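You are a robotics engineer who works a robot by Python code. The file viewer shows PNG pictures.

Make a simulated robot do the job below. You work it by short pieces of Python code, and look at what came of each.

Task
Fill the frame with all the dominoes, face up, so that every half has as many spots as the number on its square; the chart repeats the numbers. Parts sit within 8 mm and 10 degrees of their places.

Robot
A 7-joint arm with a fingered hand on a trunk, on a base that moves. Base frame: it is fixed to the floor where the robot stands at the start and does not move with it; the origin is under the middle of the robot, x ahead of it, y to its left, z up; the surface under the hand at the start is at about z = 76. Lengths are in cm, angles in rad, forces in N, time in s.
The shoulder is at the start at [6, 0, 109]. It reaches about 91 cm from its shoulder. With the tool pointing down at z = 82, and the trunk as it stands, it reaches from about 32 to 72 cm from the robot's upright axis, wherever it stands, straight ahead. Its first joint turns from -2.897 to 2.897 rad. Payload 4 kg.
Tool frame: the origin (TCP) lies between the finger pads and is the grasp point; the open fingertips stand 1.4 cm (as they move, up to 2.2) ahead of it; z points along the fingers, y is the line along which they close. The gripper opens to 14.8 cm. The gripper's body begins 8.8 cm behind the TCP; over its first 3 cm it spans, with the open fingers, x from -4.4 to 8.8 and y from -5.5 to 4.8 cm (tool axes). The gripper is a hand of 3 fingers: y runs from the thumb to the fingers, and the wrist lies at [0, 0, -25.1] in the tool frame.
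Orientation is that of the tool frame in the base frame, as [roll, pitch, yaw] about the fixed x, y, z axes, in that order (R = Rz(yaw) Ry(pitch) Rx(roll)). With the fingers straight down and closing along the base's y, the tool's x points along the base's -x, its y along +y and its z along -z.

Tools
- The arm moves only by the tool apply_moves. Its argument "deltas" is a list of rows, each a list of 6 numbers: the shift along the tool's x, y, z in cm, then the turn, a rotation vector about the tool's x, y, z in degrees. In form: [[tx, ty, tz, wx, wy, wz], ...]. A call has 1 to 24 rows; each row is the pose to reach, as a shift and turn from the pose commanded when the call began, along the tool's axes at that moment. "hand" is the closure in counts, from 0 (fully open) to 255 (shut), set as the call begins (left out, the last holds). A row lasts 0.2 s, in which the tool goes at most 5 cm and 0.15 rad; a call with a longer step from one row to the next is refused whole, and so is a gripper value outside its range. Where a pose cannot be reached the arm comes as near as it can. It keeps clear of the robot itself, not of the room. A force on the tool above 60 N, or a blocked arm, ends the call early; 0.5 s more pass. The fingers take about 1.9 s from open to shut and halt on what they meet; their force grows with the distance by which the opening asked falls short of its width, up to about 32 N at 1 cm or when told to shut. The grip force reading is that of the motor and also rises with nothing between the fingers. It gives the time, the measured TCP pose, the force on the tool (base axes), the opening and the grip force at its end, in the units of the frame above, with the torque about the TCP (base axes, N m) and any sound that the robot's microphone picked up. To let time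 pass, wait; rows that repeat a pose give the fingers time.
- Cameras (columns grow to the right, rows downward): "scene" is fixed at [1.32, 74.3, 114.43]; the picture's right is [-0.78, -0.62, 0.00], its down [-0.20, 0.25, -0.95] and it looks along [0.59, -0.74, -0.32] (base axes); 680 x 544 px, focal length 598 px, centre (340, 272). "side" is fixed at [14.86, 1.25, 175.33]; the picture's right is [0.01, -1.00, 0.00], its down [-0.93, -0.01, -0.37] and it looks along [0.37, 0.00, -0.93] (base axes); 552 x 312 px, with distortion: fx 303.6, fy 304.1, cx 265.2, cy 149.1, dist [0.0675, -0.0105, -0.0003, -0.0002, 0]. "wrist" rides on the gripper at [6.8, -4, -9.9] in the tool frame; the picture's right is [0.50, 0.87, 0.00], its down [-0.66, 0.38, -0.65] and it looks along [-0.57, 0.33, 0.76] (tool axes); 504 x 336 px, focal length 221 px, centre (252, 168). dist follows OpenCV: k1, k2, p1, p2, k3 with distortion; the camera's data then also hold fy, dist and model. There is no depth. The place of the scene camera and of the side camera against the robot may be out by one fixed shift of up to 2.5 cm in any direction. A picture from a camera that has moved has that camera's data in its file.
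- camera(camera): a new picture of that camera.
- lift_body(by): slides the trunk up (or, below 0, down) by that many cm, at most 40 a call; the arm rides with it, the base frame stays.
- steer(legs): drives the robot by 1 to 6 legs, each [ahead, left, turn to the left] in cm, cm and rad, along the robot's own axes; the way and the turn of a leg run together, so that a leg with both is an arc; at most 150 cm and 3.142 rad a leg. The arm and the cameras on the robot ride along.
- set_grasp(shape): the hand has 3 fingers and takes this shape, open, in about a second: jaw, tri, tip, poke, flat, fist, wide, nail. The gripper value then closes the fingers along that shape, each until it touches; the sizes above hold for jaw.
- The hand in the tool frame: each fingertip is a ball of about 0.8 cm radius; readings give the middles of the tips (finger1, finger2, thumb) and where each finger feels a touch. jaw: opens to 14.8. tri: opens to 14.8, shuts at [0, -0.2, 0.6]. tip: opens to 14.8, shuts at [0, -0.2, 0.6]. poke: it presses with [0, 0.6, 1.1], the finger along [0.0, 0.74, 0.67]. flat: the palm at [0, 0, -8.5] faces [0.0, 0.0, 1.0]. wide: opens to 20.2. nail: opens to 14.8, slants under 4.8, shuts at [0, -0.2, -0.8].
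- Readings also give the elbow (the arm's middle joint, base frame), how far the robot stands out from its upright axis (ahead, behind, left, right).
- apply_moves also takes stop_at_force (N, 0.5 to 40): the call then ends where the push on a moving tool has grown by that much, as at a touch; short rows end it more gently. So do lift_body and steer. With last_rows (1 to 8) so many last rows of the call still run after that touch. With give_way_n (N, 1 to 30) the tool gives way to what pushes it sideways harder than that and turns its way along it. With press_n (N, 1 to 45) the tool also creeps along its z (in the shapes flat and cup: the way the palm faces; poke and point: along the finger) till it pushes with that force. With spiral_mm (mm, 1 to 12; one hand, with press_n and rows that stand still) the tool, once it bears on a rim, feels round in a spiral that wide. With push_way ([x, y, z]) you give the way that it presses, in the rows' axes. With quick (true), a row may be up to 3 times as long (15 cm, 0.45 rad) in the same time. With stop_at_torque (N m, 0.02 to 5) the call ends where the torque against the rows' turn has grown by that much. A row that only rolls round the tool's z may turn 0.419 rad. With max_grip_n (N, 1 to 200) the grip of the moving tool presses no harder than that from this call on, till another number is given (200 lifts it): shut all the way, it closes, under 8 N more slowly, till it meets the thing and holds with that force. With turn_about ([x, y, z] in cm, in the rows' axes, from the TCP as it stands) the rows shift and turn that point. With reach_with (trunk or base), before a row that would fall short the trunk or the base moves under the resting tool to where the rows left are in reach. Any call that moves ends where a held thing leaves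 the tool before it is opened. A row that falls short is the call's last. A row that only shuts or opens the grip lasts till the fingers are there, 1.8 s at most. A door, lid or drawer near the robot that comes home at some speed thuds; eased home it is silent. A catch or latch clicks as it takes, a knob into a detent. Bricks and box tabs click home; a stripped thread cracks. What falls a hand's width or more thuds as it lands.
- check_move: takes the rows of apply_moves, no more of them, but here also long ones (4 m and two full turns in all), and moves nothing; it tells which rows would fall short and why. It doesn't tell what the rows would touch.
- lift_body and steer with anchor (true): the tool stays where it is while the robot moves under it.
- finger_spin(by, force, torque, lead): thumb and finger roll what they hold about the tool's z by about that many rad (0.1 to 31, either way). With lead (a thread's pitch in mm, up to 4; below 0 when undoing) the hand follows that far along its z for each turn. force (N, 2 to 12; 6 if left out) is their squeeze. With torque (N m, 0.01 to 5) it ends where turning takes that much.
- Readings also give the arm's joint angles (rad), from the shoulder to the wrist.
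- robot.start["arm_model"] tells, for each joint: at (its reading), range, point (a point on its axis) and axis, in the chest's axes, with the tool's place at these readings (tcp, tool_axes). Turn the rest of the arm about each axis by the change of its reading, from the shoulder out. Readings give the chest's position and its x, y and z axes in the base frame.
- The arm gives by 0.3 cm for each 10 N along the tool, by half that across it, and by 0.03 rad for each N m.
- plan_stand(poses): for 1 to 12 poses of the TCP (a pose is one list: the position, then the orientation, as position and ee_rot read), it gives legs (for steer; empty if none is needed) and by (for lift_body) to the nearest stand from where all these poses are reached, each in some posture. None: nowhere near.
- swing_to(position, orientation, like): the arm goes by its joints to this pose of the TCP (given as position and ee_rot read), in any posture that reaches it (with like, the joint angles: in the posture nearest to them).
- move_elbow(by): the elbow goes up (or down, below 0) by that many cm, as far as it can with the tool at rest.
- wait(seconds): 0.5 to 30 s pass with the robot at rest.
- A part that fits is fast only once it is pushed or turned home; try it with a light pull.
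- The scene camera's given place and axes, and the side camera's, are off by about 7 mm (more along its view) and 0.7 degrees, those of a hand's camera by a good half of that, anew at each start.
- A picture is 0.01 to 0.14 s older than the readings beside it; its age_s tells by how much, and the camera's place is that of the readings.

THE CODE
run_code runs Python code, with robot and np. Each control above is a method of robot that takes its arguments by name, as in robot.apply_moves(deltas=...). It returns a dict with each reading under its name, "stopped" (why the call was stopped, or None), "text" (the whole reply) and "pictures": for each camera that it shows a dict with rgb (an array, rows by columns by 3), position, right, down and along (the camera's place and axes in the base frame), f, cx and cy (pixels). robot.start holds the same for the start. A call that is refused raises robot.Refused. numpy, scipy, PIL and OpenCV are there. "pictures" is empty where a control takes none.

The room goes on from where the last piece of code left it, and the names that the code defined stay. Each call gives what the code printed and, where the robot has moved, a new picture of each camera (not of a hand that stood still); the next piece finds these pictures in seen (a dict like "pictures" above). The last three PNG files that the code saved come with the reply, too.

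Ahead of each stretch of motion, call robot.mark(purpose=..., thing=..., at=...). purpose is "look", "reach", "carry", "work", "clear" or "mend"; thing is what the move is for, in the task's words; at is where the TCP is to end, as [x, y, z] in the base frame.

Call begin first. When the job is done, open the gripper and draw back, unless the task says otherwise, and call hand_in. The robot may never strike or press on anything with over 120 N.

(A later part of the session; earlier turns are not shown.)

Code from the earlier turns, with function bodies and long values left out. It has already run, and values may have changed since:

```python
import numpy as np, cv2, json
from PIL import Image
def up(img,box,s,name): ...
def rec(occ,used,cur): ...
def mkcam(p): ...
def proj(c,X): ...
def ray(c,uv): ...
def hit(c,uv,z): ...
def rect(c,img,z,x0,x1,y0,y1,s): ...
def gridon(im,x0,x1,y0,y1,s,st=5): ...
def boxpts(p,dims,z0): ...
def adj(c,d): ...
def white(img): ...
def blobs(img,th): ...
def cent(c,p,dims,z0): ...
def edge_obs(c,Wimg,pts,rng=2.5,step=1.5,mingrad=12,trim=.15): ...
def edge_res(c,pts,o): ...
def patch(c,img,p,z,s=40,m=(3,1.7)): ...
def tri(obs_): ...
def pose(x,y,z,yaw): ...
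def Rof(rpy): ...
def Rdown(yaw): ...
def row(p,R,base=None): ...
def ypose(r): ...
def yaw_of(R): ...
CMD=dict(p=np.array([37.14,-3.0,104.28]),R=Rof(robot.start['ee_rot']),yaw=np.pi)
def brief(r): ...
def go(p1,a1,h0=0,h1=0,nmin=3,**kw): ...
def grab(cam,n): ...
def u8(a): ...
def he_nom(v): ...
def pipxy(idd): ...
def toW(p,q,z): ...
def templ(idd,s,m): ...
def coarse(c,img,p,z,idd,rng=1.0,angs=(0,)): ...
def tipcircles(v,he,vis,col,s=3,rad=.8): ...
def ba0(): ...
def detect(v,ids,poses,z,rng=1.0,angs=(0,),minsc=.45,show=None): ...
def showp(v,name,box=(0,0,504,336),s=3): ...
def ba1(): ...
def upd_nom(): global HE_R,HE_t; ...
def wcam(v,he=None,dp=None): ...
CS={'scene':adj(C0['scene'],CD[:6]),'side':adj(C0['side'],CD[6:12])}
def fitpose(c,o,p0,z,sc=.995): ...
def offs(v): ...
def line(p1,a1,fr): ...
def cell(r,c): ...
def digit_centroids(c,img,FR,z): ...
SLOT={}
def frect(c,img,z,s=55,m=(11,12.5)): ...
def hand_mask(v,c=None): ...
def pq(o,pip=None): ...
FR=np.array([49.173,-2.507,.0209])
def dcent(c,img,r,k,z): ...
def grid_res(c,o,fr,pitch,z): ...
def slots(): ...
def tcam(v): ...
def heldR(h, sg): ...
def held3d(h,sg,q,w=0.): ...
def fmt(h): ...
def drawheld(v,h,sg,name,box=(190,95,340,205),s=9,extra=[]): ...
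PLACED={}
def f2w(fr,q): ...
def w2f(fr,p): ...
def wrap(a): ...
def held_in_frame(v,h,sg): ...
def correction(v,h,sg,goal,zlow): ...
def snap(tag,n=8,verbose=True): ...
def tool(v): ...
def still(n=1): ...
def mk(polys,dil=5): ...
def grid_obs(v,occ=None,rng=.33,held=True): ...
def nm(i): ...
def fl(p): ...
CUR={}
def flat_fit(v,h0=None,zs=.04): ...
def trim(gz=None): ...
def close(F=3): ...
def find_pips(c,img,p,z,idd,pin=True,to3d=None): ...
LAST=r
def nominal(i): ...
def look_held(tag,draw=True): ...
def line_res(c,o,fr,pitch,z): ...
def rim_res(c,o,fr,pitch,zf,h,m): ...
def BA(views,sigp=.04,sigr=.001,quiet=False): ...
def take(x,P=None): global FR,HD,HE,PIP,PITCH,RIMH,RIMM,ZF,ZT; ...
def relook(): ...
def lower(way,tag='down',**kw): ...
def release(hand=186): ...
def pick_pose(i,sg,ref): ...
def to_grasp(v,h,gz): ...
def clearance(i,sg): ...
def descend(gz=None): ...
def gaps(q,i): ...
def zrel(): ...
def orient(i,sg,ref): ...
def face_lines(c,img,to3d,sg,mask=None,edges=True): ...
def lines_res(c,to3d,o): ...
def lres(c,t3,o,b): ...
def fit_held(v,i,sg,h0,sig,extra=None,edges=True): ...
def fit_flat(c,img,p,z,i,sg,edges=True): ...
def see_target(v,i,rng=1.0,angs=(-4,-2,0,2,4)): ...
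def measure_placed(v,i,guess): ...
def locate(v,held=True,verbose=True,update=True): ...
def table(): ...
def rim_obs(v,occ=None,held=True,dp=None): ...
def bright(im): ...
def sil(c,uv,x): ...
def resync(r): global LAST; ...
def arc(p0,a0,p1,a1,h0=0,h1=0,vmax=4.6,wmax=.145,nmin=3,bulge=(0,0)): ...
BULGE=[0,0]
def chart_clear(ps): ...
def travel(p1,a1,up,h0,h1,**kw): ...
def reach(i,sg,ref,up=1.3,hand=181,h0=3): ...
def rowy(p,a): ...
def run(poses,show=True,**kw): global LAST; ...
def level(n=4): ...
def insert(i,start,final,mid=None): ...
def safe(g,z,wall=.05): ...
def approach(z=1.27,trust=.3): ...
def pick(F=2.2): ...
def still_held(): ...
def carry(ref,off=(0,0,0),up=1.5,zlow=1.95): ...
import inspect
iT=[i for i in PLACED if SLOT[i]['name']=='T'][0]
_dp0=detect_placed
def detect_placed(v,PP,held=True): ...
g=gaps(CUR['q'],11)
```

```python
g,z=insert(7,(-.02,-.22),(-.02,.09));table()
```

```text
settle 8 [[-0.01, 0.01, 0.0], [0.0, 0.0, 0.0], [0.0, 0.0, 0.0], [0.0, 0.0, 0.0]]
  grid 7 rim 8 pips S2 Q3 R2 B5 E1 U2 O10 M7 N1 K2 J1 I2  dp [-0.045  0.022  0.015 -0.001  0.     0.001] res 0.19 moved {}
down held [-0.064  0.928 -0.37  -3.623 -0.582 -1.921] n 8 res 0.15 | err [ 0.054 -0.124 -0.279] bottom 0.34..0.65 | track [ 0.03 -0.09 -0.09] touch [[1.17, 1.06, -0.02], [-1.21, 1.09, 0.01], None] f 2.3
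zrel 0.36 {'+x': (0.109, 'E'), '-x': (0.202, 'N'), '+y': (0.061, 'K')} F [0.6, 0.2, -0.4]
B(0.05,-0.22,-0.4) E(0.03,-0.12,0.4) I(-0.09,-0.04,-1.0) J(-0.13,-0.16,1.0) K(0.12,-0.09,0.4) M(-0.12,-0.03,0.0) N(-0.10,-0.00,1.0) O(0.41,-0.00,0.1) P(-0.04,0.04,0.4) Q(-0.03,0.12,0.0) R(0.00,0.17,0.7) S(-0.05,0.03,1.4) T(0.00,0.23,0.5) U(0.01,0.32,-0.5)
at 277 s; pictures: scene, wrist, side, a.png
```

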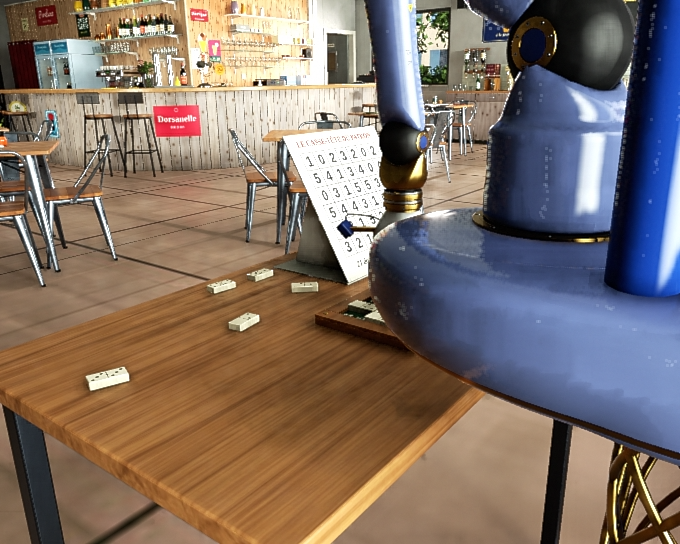

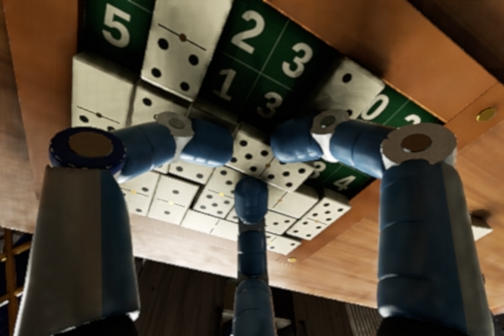

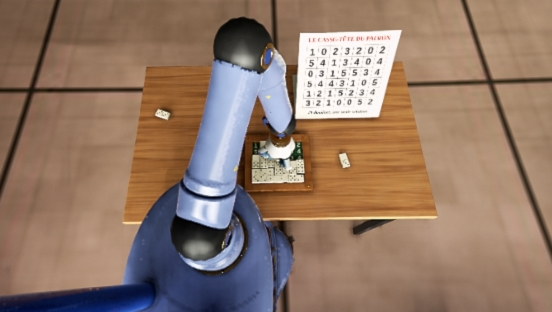

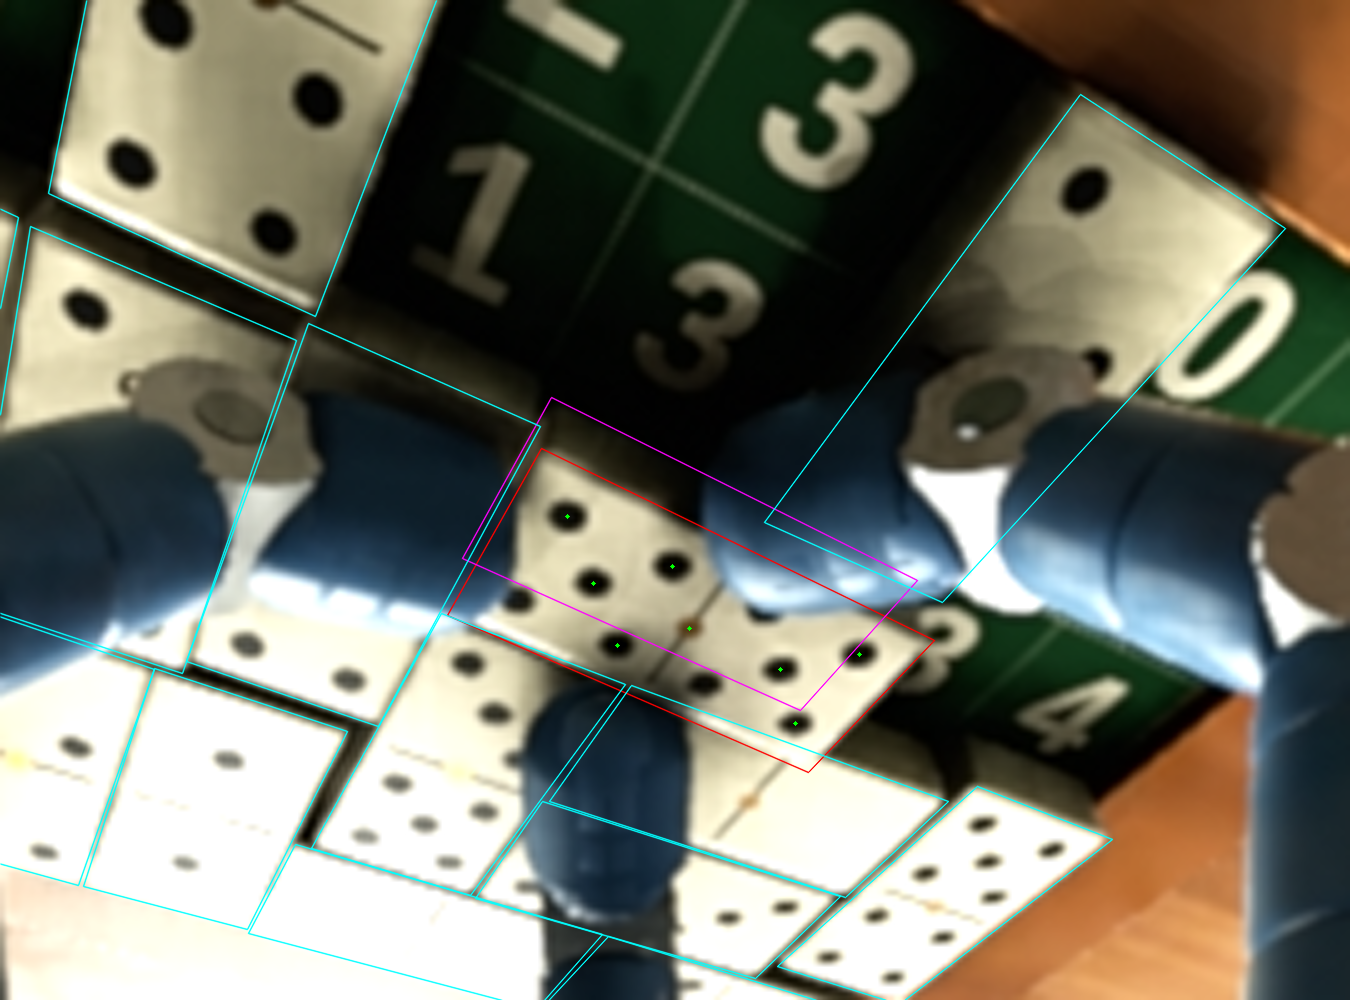

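```python
d=release();table()
for sg,ref in((-1,-45),(1,135)):
    xy,a=pick_pose(18,sg,np.radians(ref));ps=arc(CMD['p']+[0,0,1.3],CMD['yaw'],np.r_[xy,78.3],a,3,4.5)+[(np.r_[xy,76.8],a)]
    print(sg,xy,np.degrees(a),chart_clear(ps))
    t=f2w(FR,nominal(18));print('place',chart_clear([(np.r_[t[:2]+[.9*-sg,0],78.5],np.radians(-89 if sg<0 else 91))]))
```

```text
grid 8 rim 8 pips S2 Q4 R2 B5 E1 U1 O10 M8 N1 K2 J1 I1  dp [-0.037  0.036  0.012 -0.001  0.     0.001] res 0.13 moved {}
released L domino 5-5 off nominal [ 0.036 -0.245 -2.492] n 11 res 0.20 | free fit: dz 0.02 tilt [ 0.1 -0.5] | w 3.81 touch None t 278.4 []
B(0.05,-0.21,-0.3) E(0.03,-0.12,0.4) I(-0.09,-0.04,-1.0) J(-0.13,-0.16,1.0) K(0.12,-0.09,0.4) L(0.04,-0.24,-2.5) M(-0.12,-0.03,0.0) N(-0.10,-0.00,1.0) O(0.41,-0.00,0.1) P(-0.04,0.04,0.4) Q(-0.03,0.12,0.1) R(0.00,0.17,0.7) S(-0.05,0.03,1.4) T(0.00,0.23,0.5) U(0.01,0.32,-0.5)
-1 [71.49615256 -1.50876821] -45.41905888853397 -0.18548731148909203
place 10.039460290611173
1 [70.15710456 -2.8283706 ] 134.58094111146602 0.3790668553098151
place 10.486791977884167
at 278 s; pictures: scene, wrist, side, b.png
```

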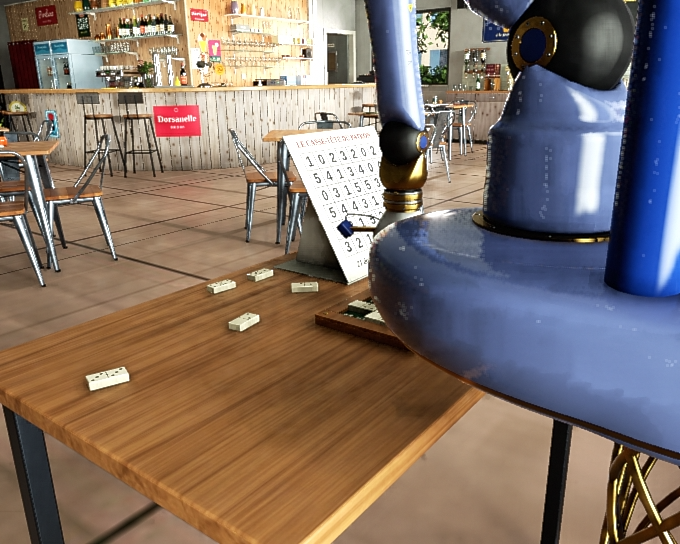

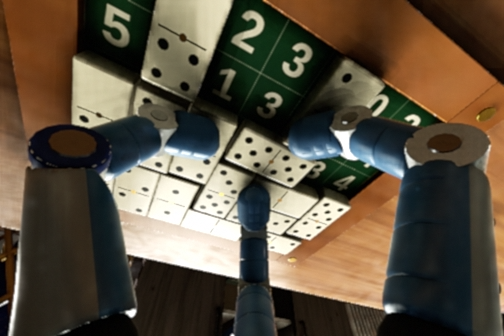

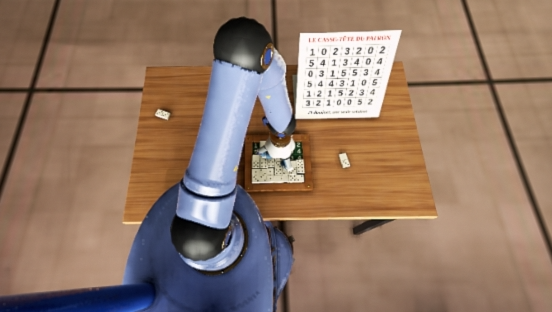

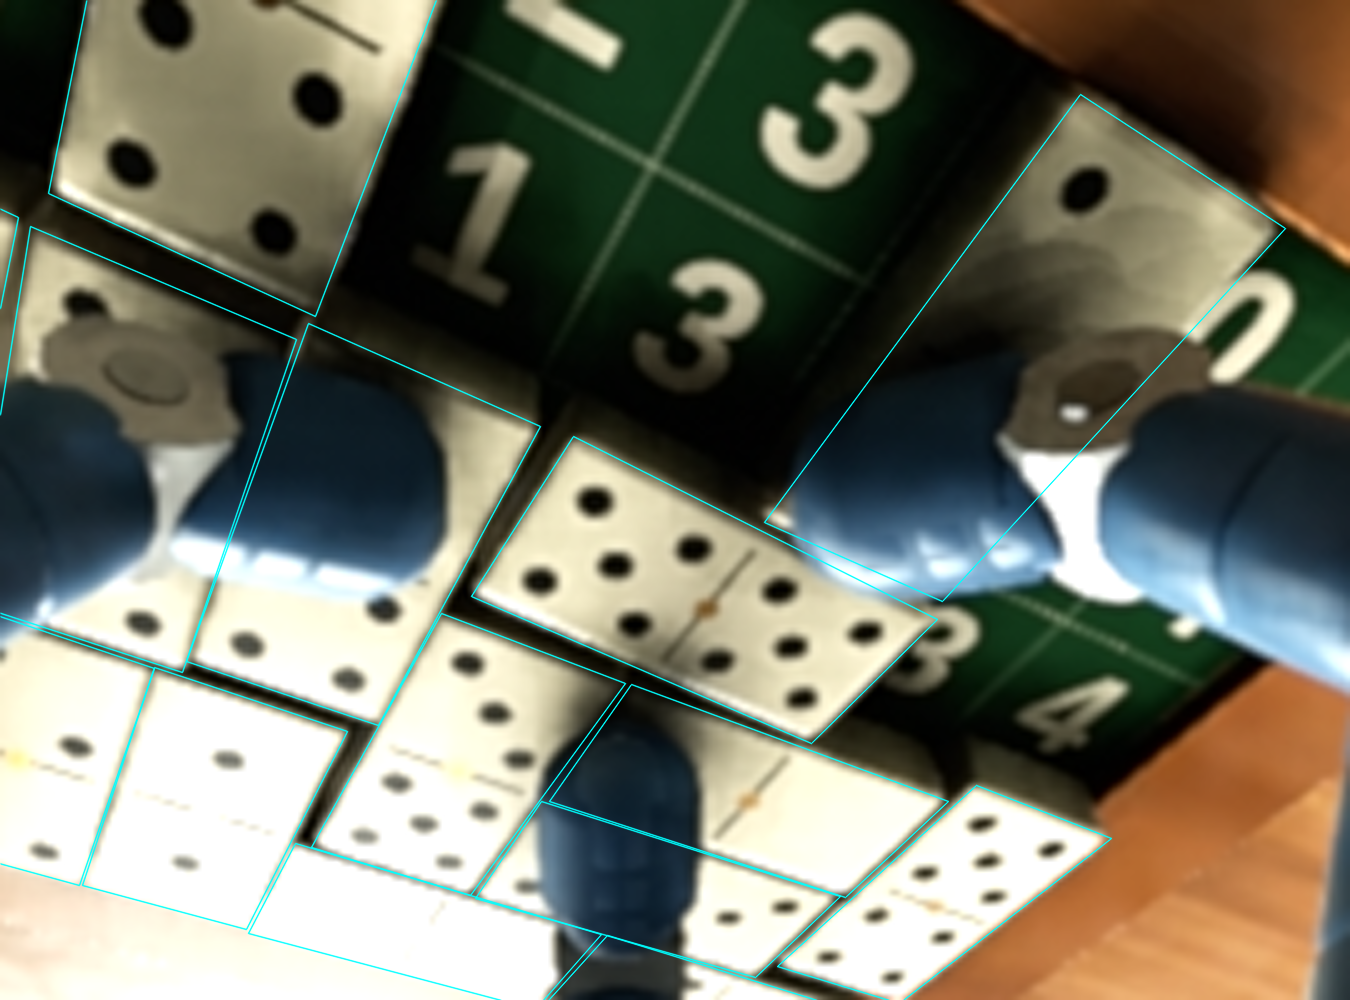

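```python
u,w=np.meshgrid(np.linspace(0,1,120),np.linspace(0,1,120));CH=np.c_[66.1+15.1*u.ravel()+.7*w.ravel(),-8.8-30.5*w.ravel(),76.1+26.7*u.ravel()]
CB=np.c_[np.linspace(66,85.2,60),np.full(60,-8.4),np.full(60,76.3)]
S_=[((0,0,-11),5.3),((0,0,-16),4),((0,0,-25),4.6),((7.6,-4.5,-10.8),2)]+[((r*np.cos(k),r*np.sin(k),z),q) for k in np.radians([30,150,270]) for r,z,q in((2.9,-.8,1.05),(4.85,-1.25,1.2),(6.5,-4,1.3))]
def detail(p,a):
    return [(round(float(np.linalg.norm(CH-(p+Rdown(a)@np.array(c)),axis=1).min()-q),1),round(float(np.linalg.norm(CB-(p+Rdown(a)@np.array(c)),axis=1).min()-q),1)) for c,q in S_]
for i,sg,ref in((18,-1,-45),(18,1,135),(16,-1,0),(16,1,180)):
    xy,a=pick_pose(i,sg,np.radians(ref))
    print(i,sg,xy.round(1));print('  ',detail(np.r_[xy,76.8],a));print('  ',detail(np.r_[xy,78.3],a))
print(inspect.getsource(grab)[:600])
cor=np.array([[66.1,-8.8,76.1],[66.8,-39.3,76.1],[81.9,-39.3,102.8],[81.2,-8.8,102.8]])
im=robot.camera(camera='scene')['pictures']['scene']['rgb'];x0,y0,x1,y1=200,110,420,330;s=5
vis=cv2.resize(im[y0:y1,x0:x1],None,fx=s,fy=s,interpolation=cv2.INTER_CUBIC)
cv2.polylines(vis,[((proj(CS['scene'],cor)+.5-[x0,y0])*s).astype(np.int32)],True,(255,0,0),1,cv2.LINE_AA)
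cv2.polylines(vis,[((proj(CS['scene'],CB[[0,-1]])+.5-[x0,y0])*s).astype(np.int32)],False,(0,255,0),1,cv2.LINE_AA)
Image.fromarray(vis).save('a.png')
im=robot.camera(camera='side')['pictures']['side']['rgb'];x0,y0,x1,y1=230,20,420,150;s=7
vis=cv2.resize(im[y0:y1,x0:x1],None,fx=s,fy=s,interpolation=cv2.INTER_CUBIC)
cv2.polylines(vis,[((proj(CS['side'],cor)+.5-[x0,y0])*s).astype(np.int32)],True,(255,0,0),1,cv2.LINE_AA)
cv2.polylines(vis,[((proj(CS['side'],CB[[0,-1]])+.5-[x0,y0])*s).astype(np.int32)],False,(0,255,0),1,cv2.LINE_AA)
Image.fromarray(vis).save('b.png')
```

```text
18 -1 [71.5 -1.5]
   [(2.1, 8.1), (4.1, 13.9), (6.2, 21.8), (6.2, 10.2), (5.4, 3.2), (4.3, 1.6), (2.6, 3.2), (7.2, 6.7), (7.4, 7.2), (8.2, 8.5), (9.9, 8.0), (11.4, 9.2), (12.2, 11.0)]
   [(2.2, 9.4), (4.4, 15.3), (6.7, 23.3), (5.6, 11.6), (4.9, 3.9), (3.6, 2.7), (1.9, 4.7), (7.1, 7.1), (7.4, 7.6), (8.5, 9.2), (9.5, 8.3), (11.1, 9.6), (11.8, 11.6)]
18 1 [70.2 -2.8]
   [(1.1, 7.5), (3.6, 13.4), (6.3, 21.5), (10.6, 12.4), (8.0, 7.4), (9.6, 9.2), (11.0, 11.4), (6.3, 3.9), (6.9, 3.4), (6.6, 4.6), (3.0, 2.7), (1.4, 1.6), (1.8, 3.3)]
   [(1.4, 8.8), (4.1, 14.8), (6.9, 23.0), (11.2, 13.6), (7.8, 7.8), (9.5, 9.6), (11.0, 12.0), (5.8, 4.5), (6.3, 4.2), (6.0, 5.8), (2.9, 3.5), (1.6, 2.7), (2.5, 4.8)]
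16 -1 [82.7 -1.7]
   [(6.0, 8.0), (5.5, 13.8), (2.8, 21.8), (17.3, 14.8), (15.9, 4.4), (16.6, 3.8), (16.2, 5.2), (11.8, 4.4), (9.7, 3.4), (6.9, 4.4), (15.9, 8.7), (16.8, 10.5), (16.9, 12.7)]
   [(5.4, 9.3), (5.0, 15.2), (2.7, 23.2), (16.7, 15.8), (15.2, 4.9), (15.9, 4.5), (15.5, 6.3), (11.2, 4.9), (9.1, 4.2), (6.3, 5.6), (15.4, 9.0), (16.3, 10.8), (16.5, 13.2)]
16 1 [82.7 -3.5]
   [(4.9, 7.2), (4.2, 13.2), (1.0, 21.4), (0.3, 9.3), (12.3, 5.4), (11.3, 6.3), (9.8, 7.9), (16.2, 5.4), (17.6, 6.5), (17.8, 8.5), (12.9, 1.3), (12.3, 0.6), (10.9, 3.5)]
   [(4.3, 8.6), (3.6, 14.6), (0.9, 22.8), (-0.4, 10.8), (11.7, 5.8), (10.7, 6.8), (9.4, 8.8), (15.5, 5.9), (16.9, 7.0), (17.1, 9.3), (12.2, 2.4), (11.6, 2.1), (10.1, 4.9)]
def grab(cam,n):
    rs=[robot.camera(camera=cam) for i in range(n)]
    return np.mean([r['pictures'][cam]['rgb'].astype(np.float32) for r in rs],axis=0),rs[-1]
at 278 s; pictures: a.png, b.png
```

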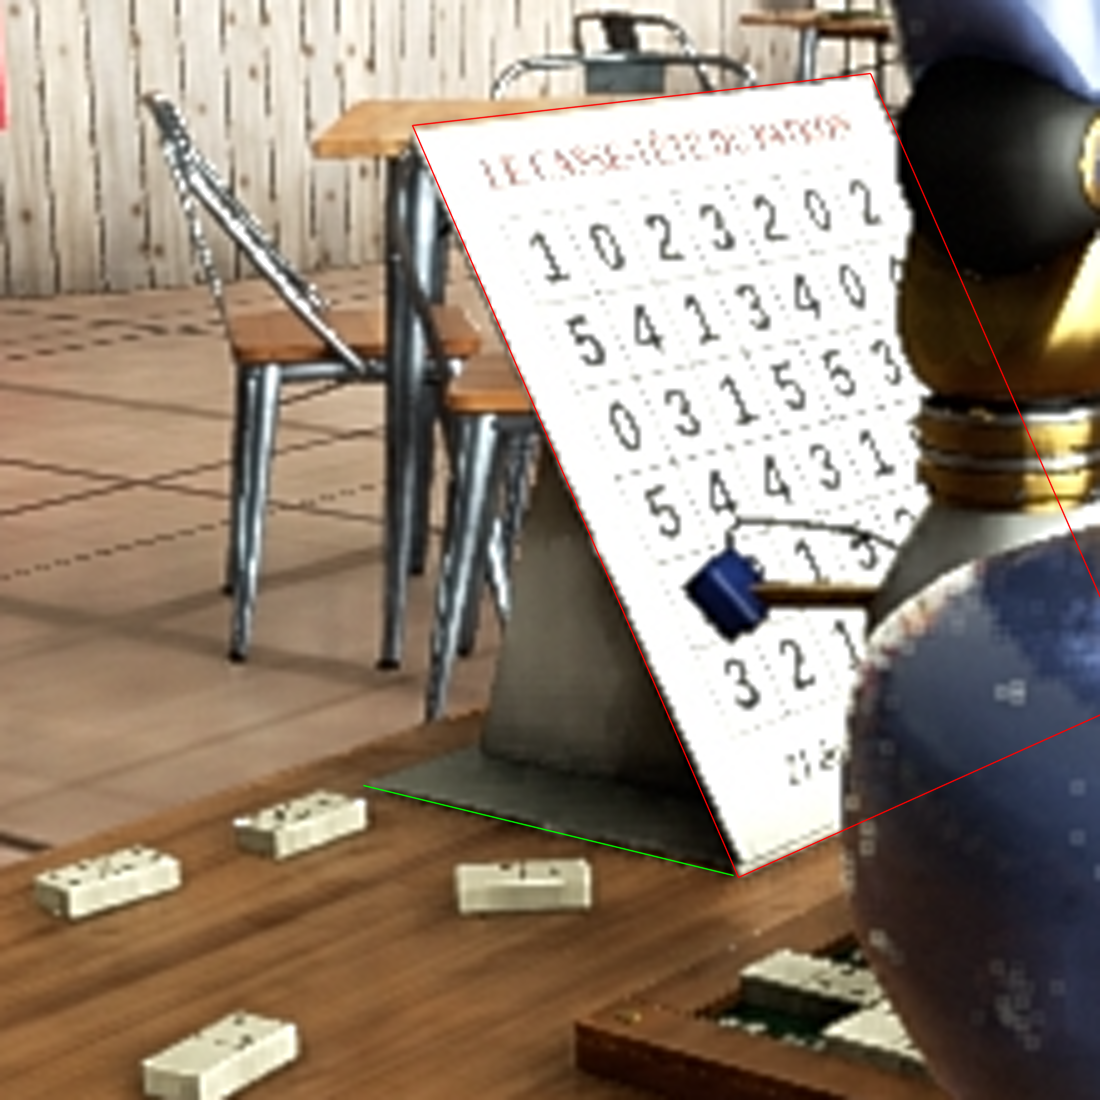

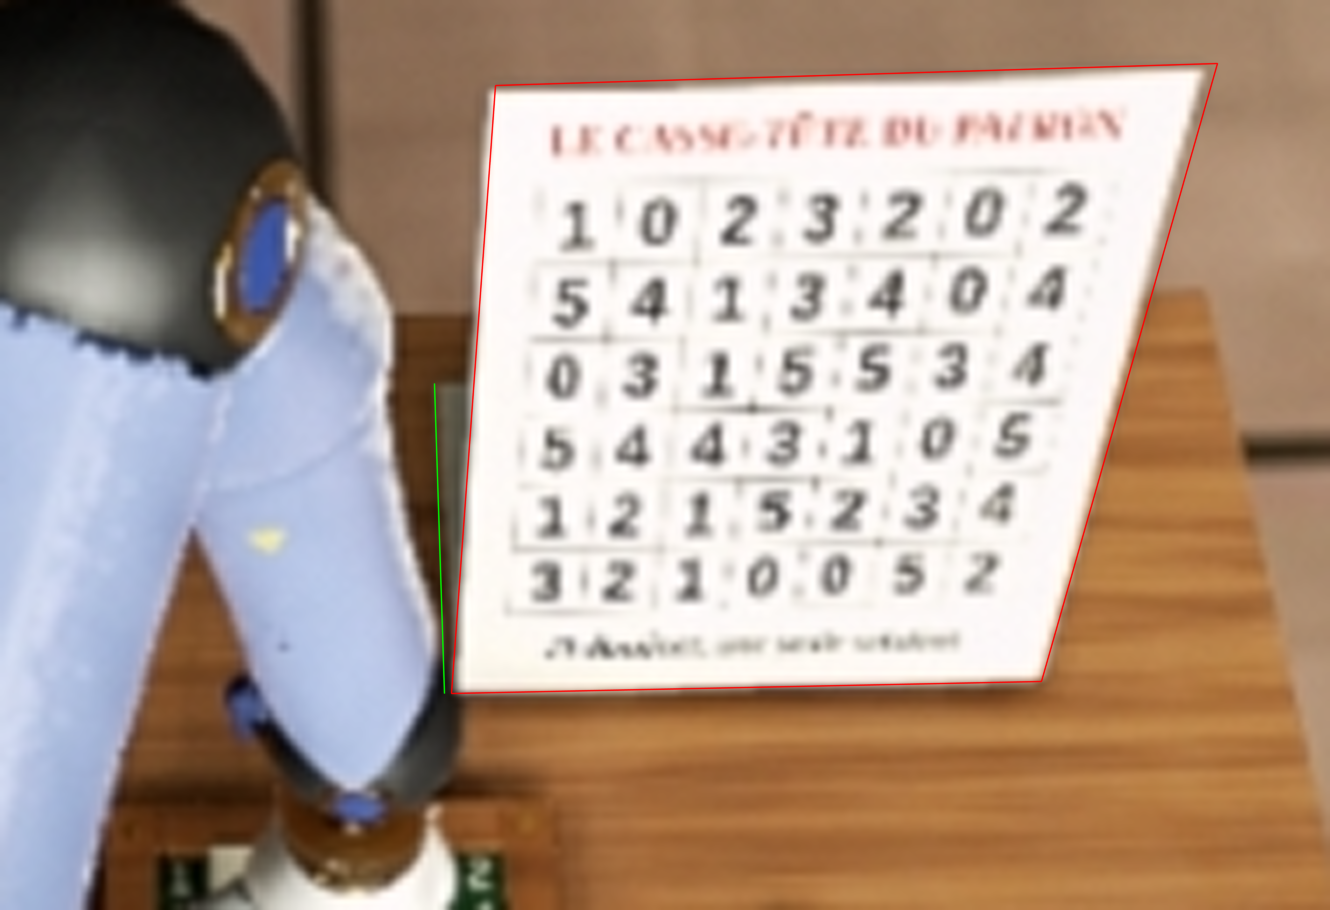

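```python
def dense(ps,n=4):
    out=[]
    for (p,a),(q,b) in zip(ps[:-1],ps[1:]):
        out+=[(p+(q-p)*t,a+(b-a)*t) for t in np.arange(n)/n]
    return out+[ps[-1]]
xy,a=pick_pose(18,-1,np.radians(-45))
for h1 in(1,2,3,4.5):
    print(h1,[(b,round(chart_clear(dense(arc(CMD['p']+[0,0,1.3],CMD['yaw'],np.r_[xy,78.3],a,3,h1,bulge=(0,b)))),2)) for b in(2,4,6,8)])
t=f2w(FR,nominal(18));t=np.r_[t[:2]+[.9,0],79.9]
for h0 in(1,2,3,4):
  for up_ in(1.,1.5):
    print('carry',h0,up_,[(b,round(chart_clear(dense([(np.r_[xy,76.8],a)]+arc(np.r_[xy,76.8+up_],a,t,np.radians(-89),h0,3.5,bulge=(0,b)))),2)) for b in(2,4,6,8)])
```

```text
1 [(2, np.float64(0.79)), (4, np.float64(1.4)), (6, np.float64(1.7)), (8, np.float64(1.83))]
2 [(2, np.float64(0.75)), (4, np.float64(1.32)), (6, np.float64(1.6)), (8, np.float64(1.74))]
3 [(2, np.float64(0.66)), (4, np.float64(1.22)), (6, np.float64(1.5)), (8, np.float64(1.63))]
4.5 [(2, np.float64(0.61)), (4, np.float64(1.12)), (6, np.float64(1.38)), (8, np.float64(1.51))]
carry 1 1.0 [(2, np.float64(0.72)), (4, np.float64(1.37)), (6, np.float64(1.61)), (8, np.float64(1.61))]
carry 1 1.5 [(2, np.float64(0.62)), (4, np.float64(1.23)), (6, np.float64(1.59)), (8, np.float64(1.61))]
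carry 2 1.0 [(2, np.float64(0.66)), (4, np.float64(1.27)), (6, np.float64(1.61)), (8, np.float64(1.61))]
carry 2 1.5 [(2, np.float64(0.57)), (4, np.float64(1.17)), (6, np.float64(1.5)), (8, np.float64(1.61))]
carry 3 1.0 [(2, np.float64(0.6)), (4, np.float64(1.17)), (6, np.float64(1.53)), (8, np.float64(1.61))]
carry 3 1.5 [(2, np.float64(0.53)), (4, np.float64(1.07)), (6, np.float64(1.37)), (8, np.float64(1.61))]
carry 4 1.0 [(2, np.float64(0.59)), (4, np.float64(1.1)), (6, np.float64(1.44)), (8, np.float64(1.61))]
carry 4 1.5 [(2, np.float64(0.46)), (4, np.float64(0.99)), (6, np.float64(1.27)), (8, np.float64(1.5))]
at 278 s; pictures: none, as the robot has not moved
```

```python
BULGE[:]=[0,6]
ok=reach(18,-1,-45);print(ok,LAST['contact_force'])
im=robot.camera(camera='scene')['pictures']['scene']['rgb'];x0,y0,x1,y1=200,110,420,330;s=5
vis=cv2.resize(im[y0:y1,x0:x1],None,fx=s,fy=s,interpolation=cv2.INTER_CUBIC)
cv2.polylines(vis,[((proj(CS['scene'],cor)+.5-[x0,y0])*s).astype(np.int32)],True,(255,0,0),1,cv2.LINE_AA)
Image.fromarray(vis).save('a.png')
```

```text
hover domino 1-2 score 0.70 pips 4 of 4 err 0.19 shift [ 0.118 -0.029 -0.008] track [ 0.16  0.07 -0.29] q [-0.168, 1.222, -0.712, 1.492, 0.99, 0.826, 1.436] [-58.4, 0.6]
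True [0.8, 0.1, -0.4]
at 281 s; pictures: scene, wrist, side, a.png
```

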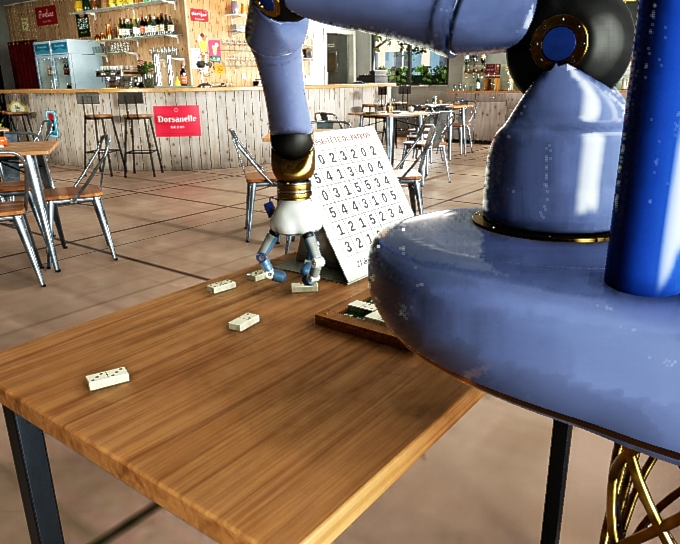

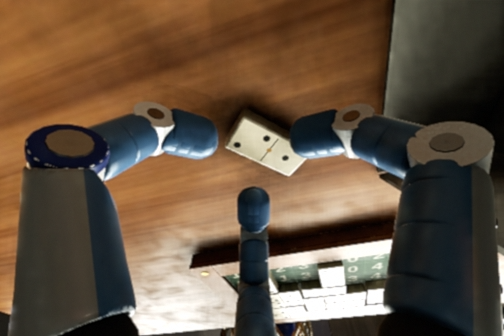

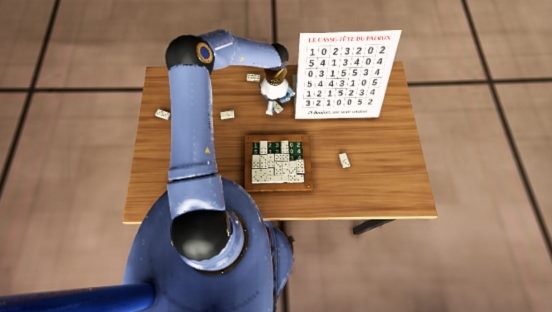

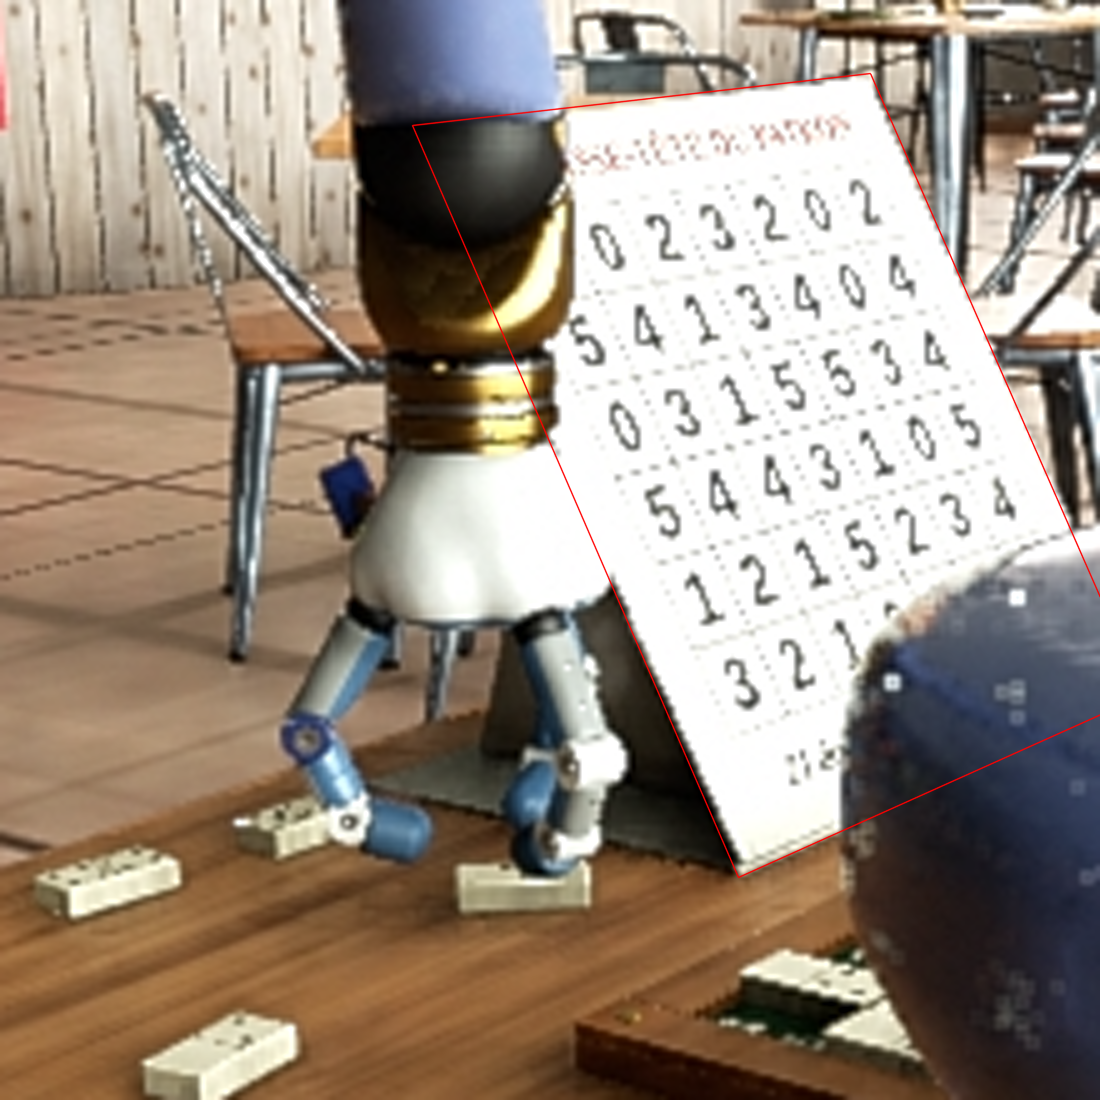

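```python
if pick():
    BULGE[:]=[0,6]
    if carry(-89,(.2,-.38,0),up=1.0):
        approach();print(gaps(CUR['q'],18));table()
```

```text
low [-0.138  0.79  -0.353  0.183  0.202  0.131] n 4 res 0.09 z by reading -0.35 track [ 0.01 -0.07 -0.13] F [0.3, -0.1, 0.3] None
grip [-0.118  0.762 -0.362  0.148  0.287 -0.268] res 0.14 w 2.59 f 1.8 tips [[1.76, 0.89, -0.79], [-1.96, 1.0, -0.82], [-0.04, -2.12, -0.85]] touch [[1.03, 1.1, -0.02], [-1.3, 1.25, 0.03], [0.29, -1.57, -0.18]] mean F [-0.11, -0.01, 0.2] t 283.1
  grid 6 rim 6 pips S2 Q5 R3 E6 U3 O5 N1 K5 J6 I6 L3  dp [ 0.008  0.115 -0.059  0.001 -0.001  0.   ] res 0.22 moved {'N': [0.14, 0.0, 0.0]}
over held [-0.111  0.745 -0.374 -0.066  0.263 -0.836] n 3 res 0.13 | err [-0.184 -0.265  0.776] bottom 1.90..1.92 | track [-0.15 -0.26 -0.15] touch [[1.07, 0.97, -0.03], [-1.24, 1.2, 0.01], None] f 2.1
  grid 3 rim 4 pips S2 P5 Q5 R2 E6 U3 O2 N1 K5 J7 I6 L3  dp [ 0.042 -0.019 -0.049  0.    -0.002 -0.   ] res 0.23 moved {'N': [0.22, 0.01, -0.0]}
near held [-0.117  0.751 -0.361 -0.873  0.74  -0.882] n 3 res 0.13 | err [-0.04  -0.042 -0.146] bottom 1.20..1.33 | track [-0.04 -0.12 -0.11] touch [[1.14, 1.03, -0.08], [-1.32, 1.21, 0.04], None] f 2.3
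{'+x': (-0.08, 'wall'), '-x': (0.194, 'K'), '+y': (0.283, 'B')}
B(0.05,-0.21,-0.3) E(0.03,-0.13,0.3) I(-0.09,-0.04,-1.0) J(-0.12,-0.15,1.0) K(0.12,-0.09,0.5) L(0.03,-0.25,-2.5) M(-0.12,-0.03,0.0) N(0.27,0.00,1.0) O(0.41,-0.00,0.1) P(-0.04,0.04,0.4) Q(-0.03,0.12,0.1) R(0.00,0.18,0.6) S(-0.05,0.03,1.3) T(0.00,0.23,0.5) U(0.01,0.32,-0.5)
at 287 s; pictures: scene, wrist, side, b.png, a.png
```

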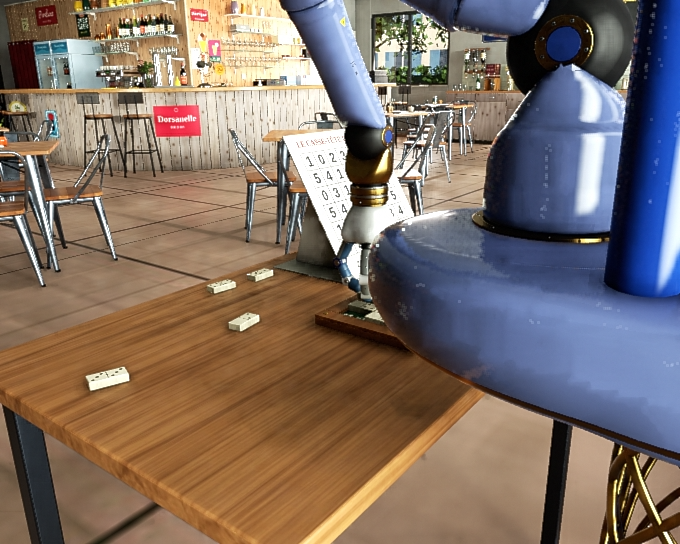

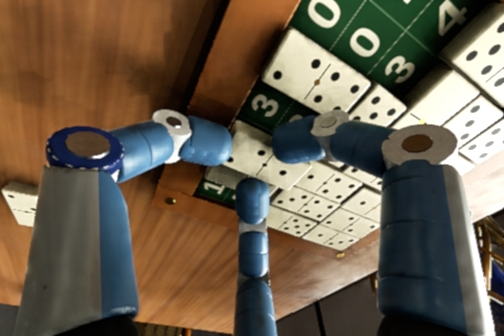

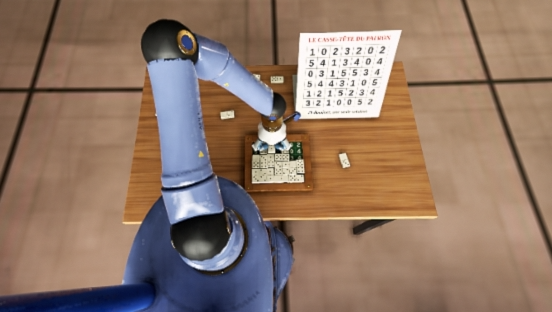

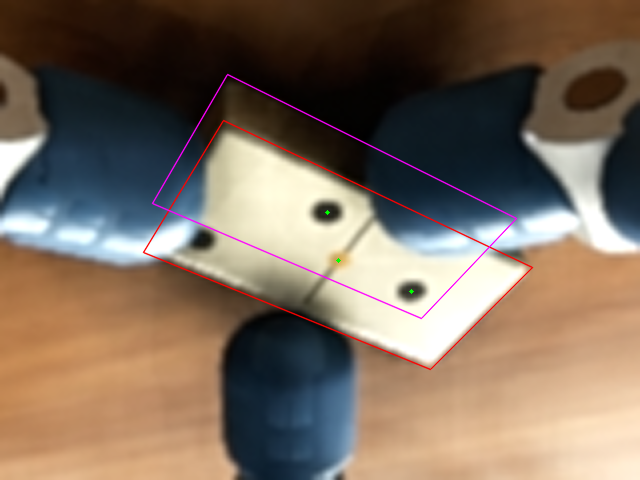

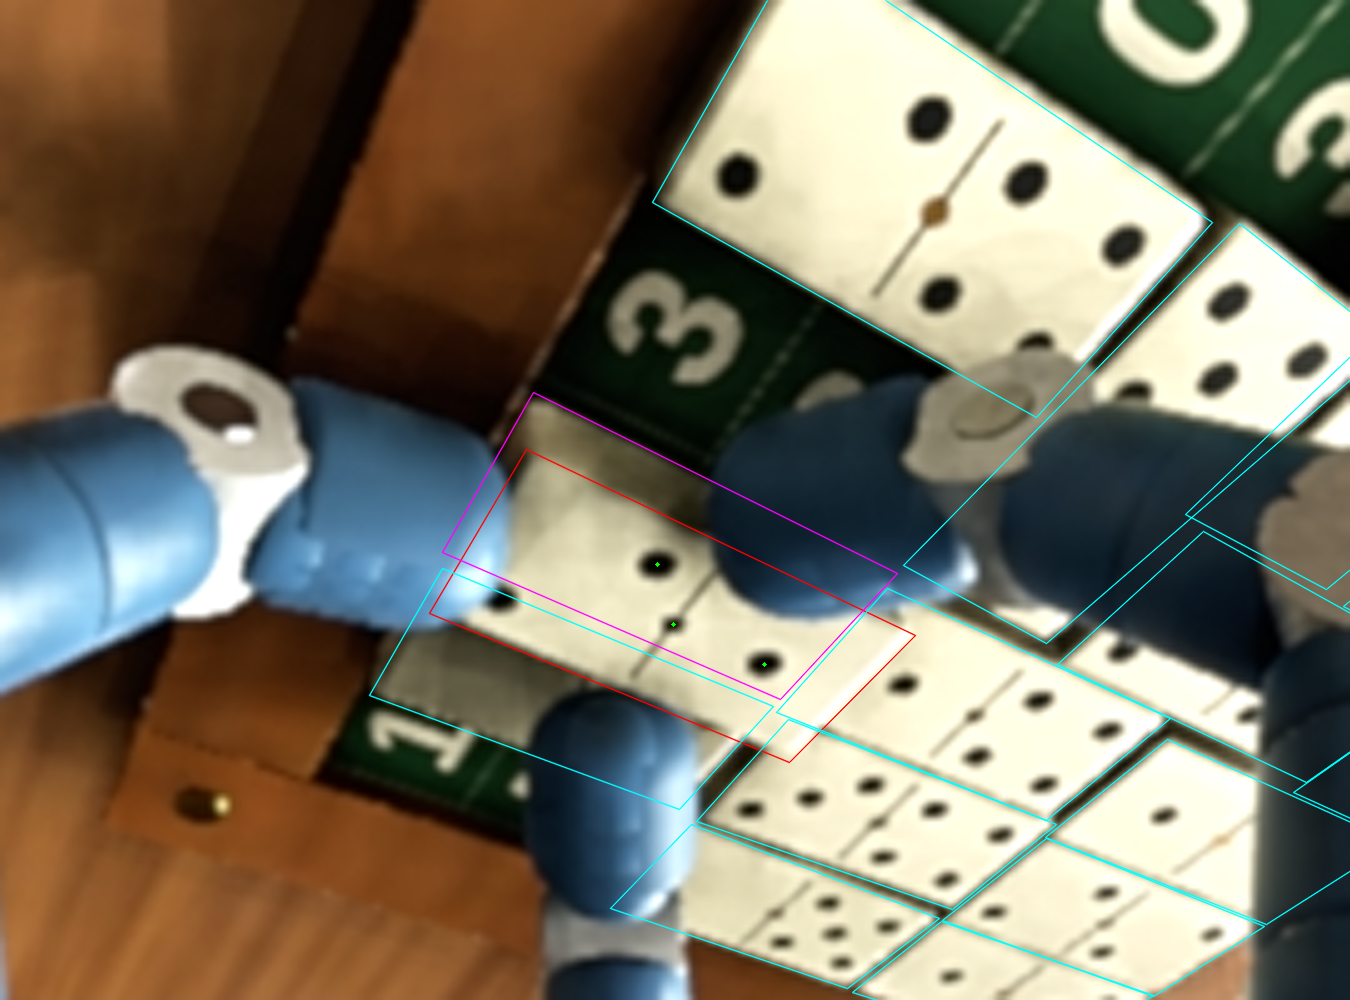

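```python
PLACED[0]=nominal(0)+[-.10,0,np.radians(1.0)]
def detect_placed(v,PP,held=True):
    pp=_dp0(v,PP,held);pp.pop(200+iT,None)
    return {k:o for k,o in pp.items() if not(len(o)==1 and np.abs(o[0,:2]).max()<1e-6)}
print({k:o[:,:2].round(2).tolist() for k,o in CUR['v']['ppl'].items() if len(o)==1})
g,z=insert(18,(.16,-.36),(-.08,.14));table()
```

```text
{200: [[0.0, 0.0]]}
  grid 2 rim 4 pips S1 P5 Q4 R1 E6 K6 J8 I6 L3  dp [ 0.069 -0.01  -0.1   -0.    -0.001 -0.001] res 0.17 moved {}
down held [-0.12   0.755 -0.354 -1.086  0.942 -1.01 ] n 3 res 0.13 | err [ 0.104 -0.012 -0.01 ] bottom 0.37..0.52 | track [ 0.07 -0.13 -0.16] touch [[1.14, 1.01, 0.04], [-1.25, 1.24, -0.03], None] f 2.4
zrel 0.44 {'+x': (0.058, 'wall'), '-x': (0.063, 'K'), '+y': (-0.273, 'B')} F [-0.4, 0.3, 1.1]
B(0.05,-0.21,-0.3) E(0.03,-0.13,0.3) I(-0.09,-0.04,-1.0) J(-0.12,-0.15,1.0) K(0.12,-0.08,0.5) L(0.03,-0.25,-2.6) M(-0.12,-0.03,0.0) N(-0.10,0.00,1.0) O(0.41,-0.00,0.1) P(-0.04,0.04,0.4) Q(-0.03,0.12,0.1) R(0.00,0.18,0.6) S(-0.05,0.03,1.3) T(0.00,0.23,0.5) U(0.01,0.32,-0.5)
at 288 s; pictures: scene, wrist, side, a.png
```

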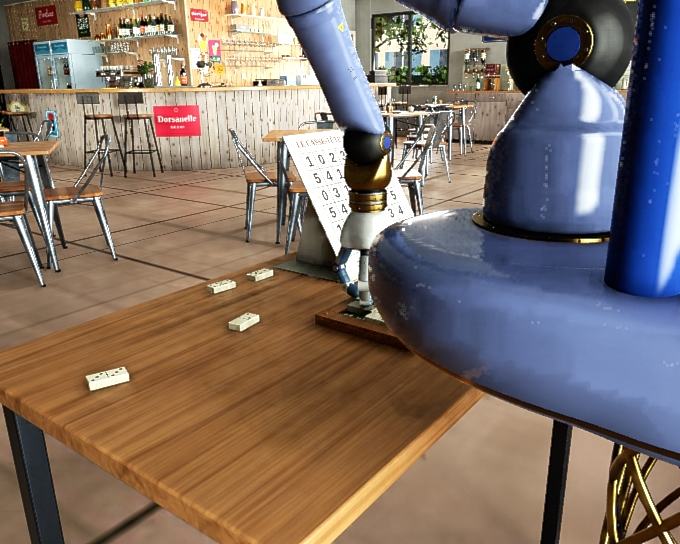

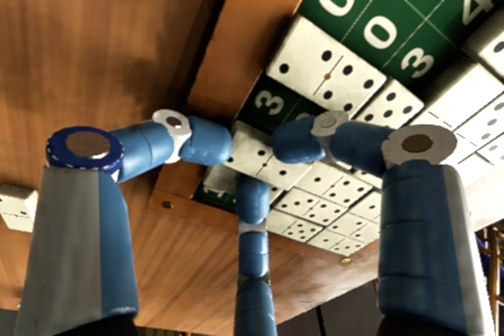

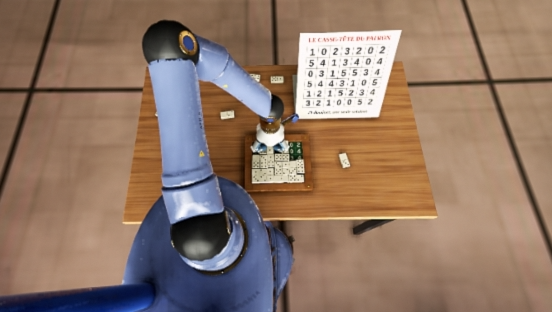

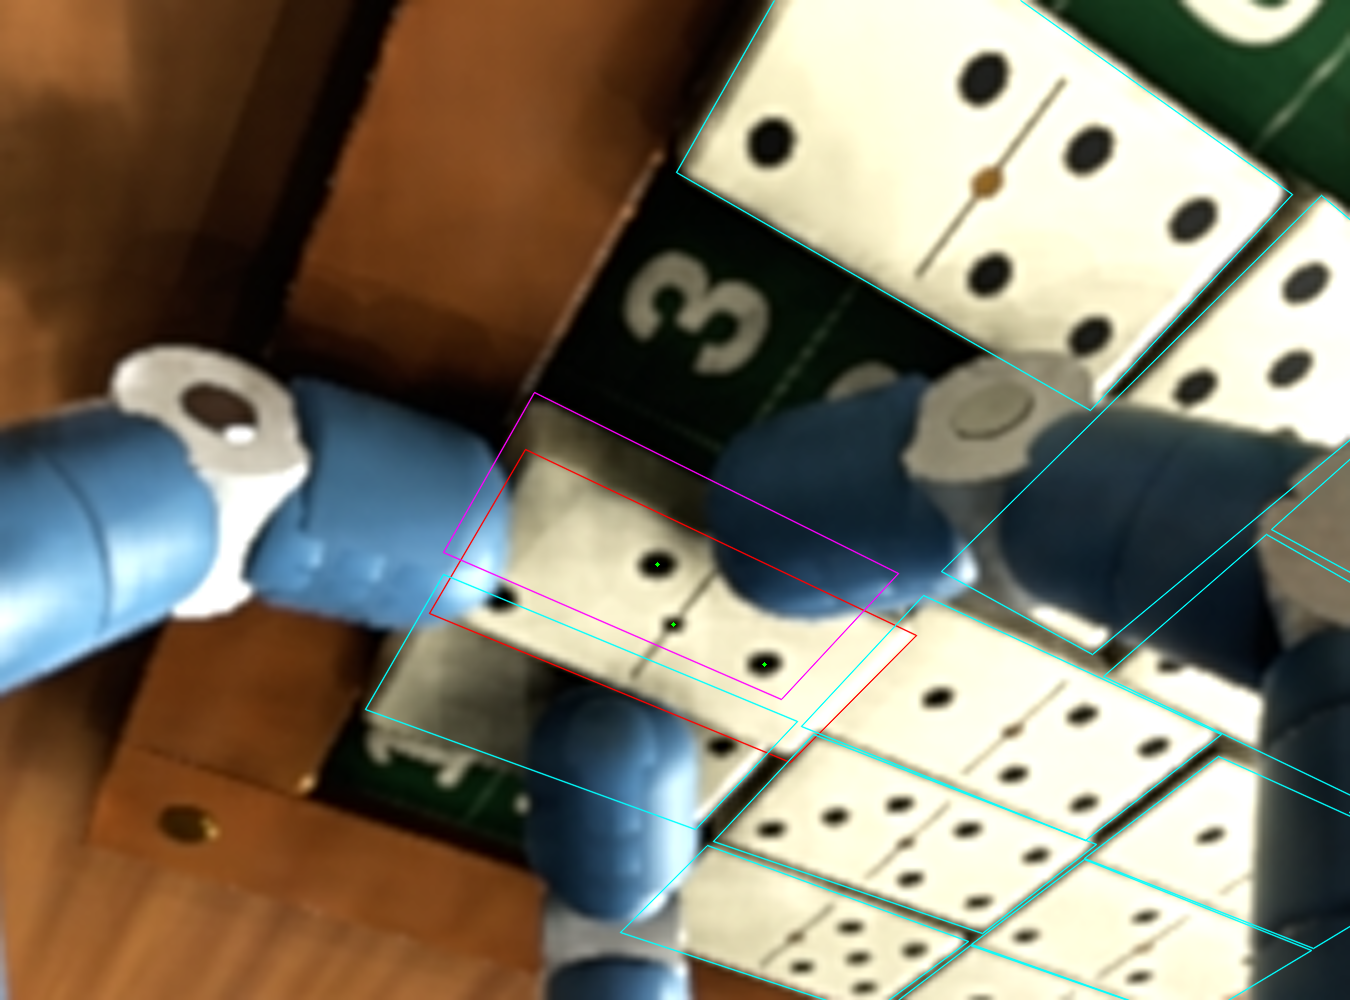

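```python
iB=[i for i in PLACED if SLOT[i]['name']=='B'][0];PLACED[iB]=nominal(iB)+[.05,.05,0]
d=release();table()
```

```text
grid 3 rim 4 pips P5 Q5 R2 B1 E6 M2 K6 J8 I6 L2  dp [ 0.072 -0.014 -0.102  0.    -0.001 -0.001] res 0.17 moved {'K': [-0.05, -0.02, -0.3]}
released C domino 1-2 off nominal [0.084 0.101 0.319] n 4 res 0.07 | free fit: dz 0.00 tilt [-0.1 -0.2] | w 3.93 touch None t 289.0 []
B(0.05,0.05,0.0) C(0.08,0.10,0.3) E(0.03,-0.13,0.3) I(-0.09,-0.04,-1.0) J(-0.12,-0.15,1.0) K(0.07,-0.10,0.2) L(0.03,-0.25,-2.6) M(-0.12,-0.03,-0.0) N(-0.10,0.00,1.0) O(0.41,-0.00,0.1) P(-0.04,0.04,0.4) Q(-0.03,0.12,0.1) R(0.00,0.18,0.6) S(-0.05,0.03,1.3) T(0.00,0.23,0.5) U(0.01,0.32,-0.5)
at 289 s; pictures: scene, wrist, side, b.png
```

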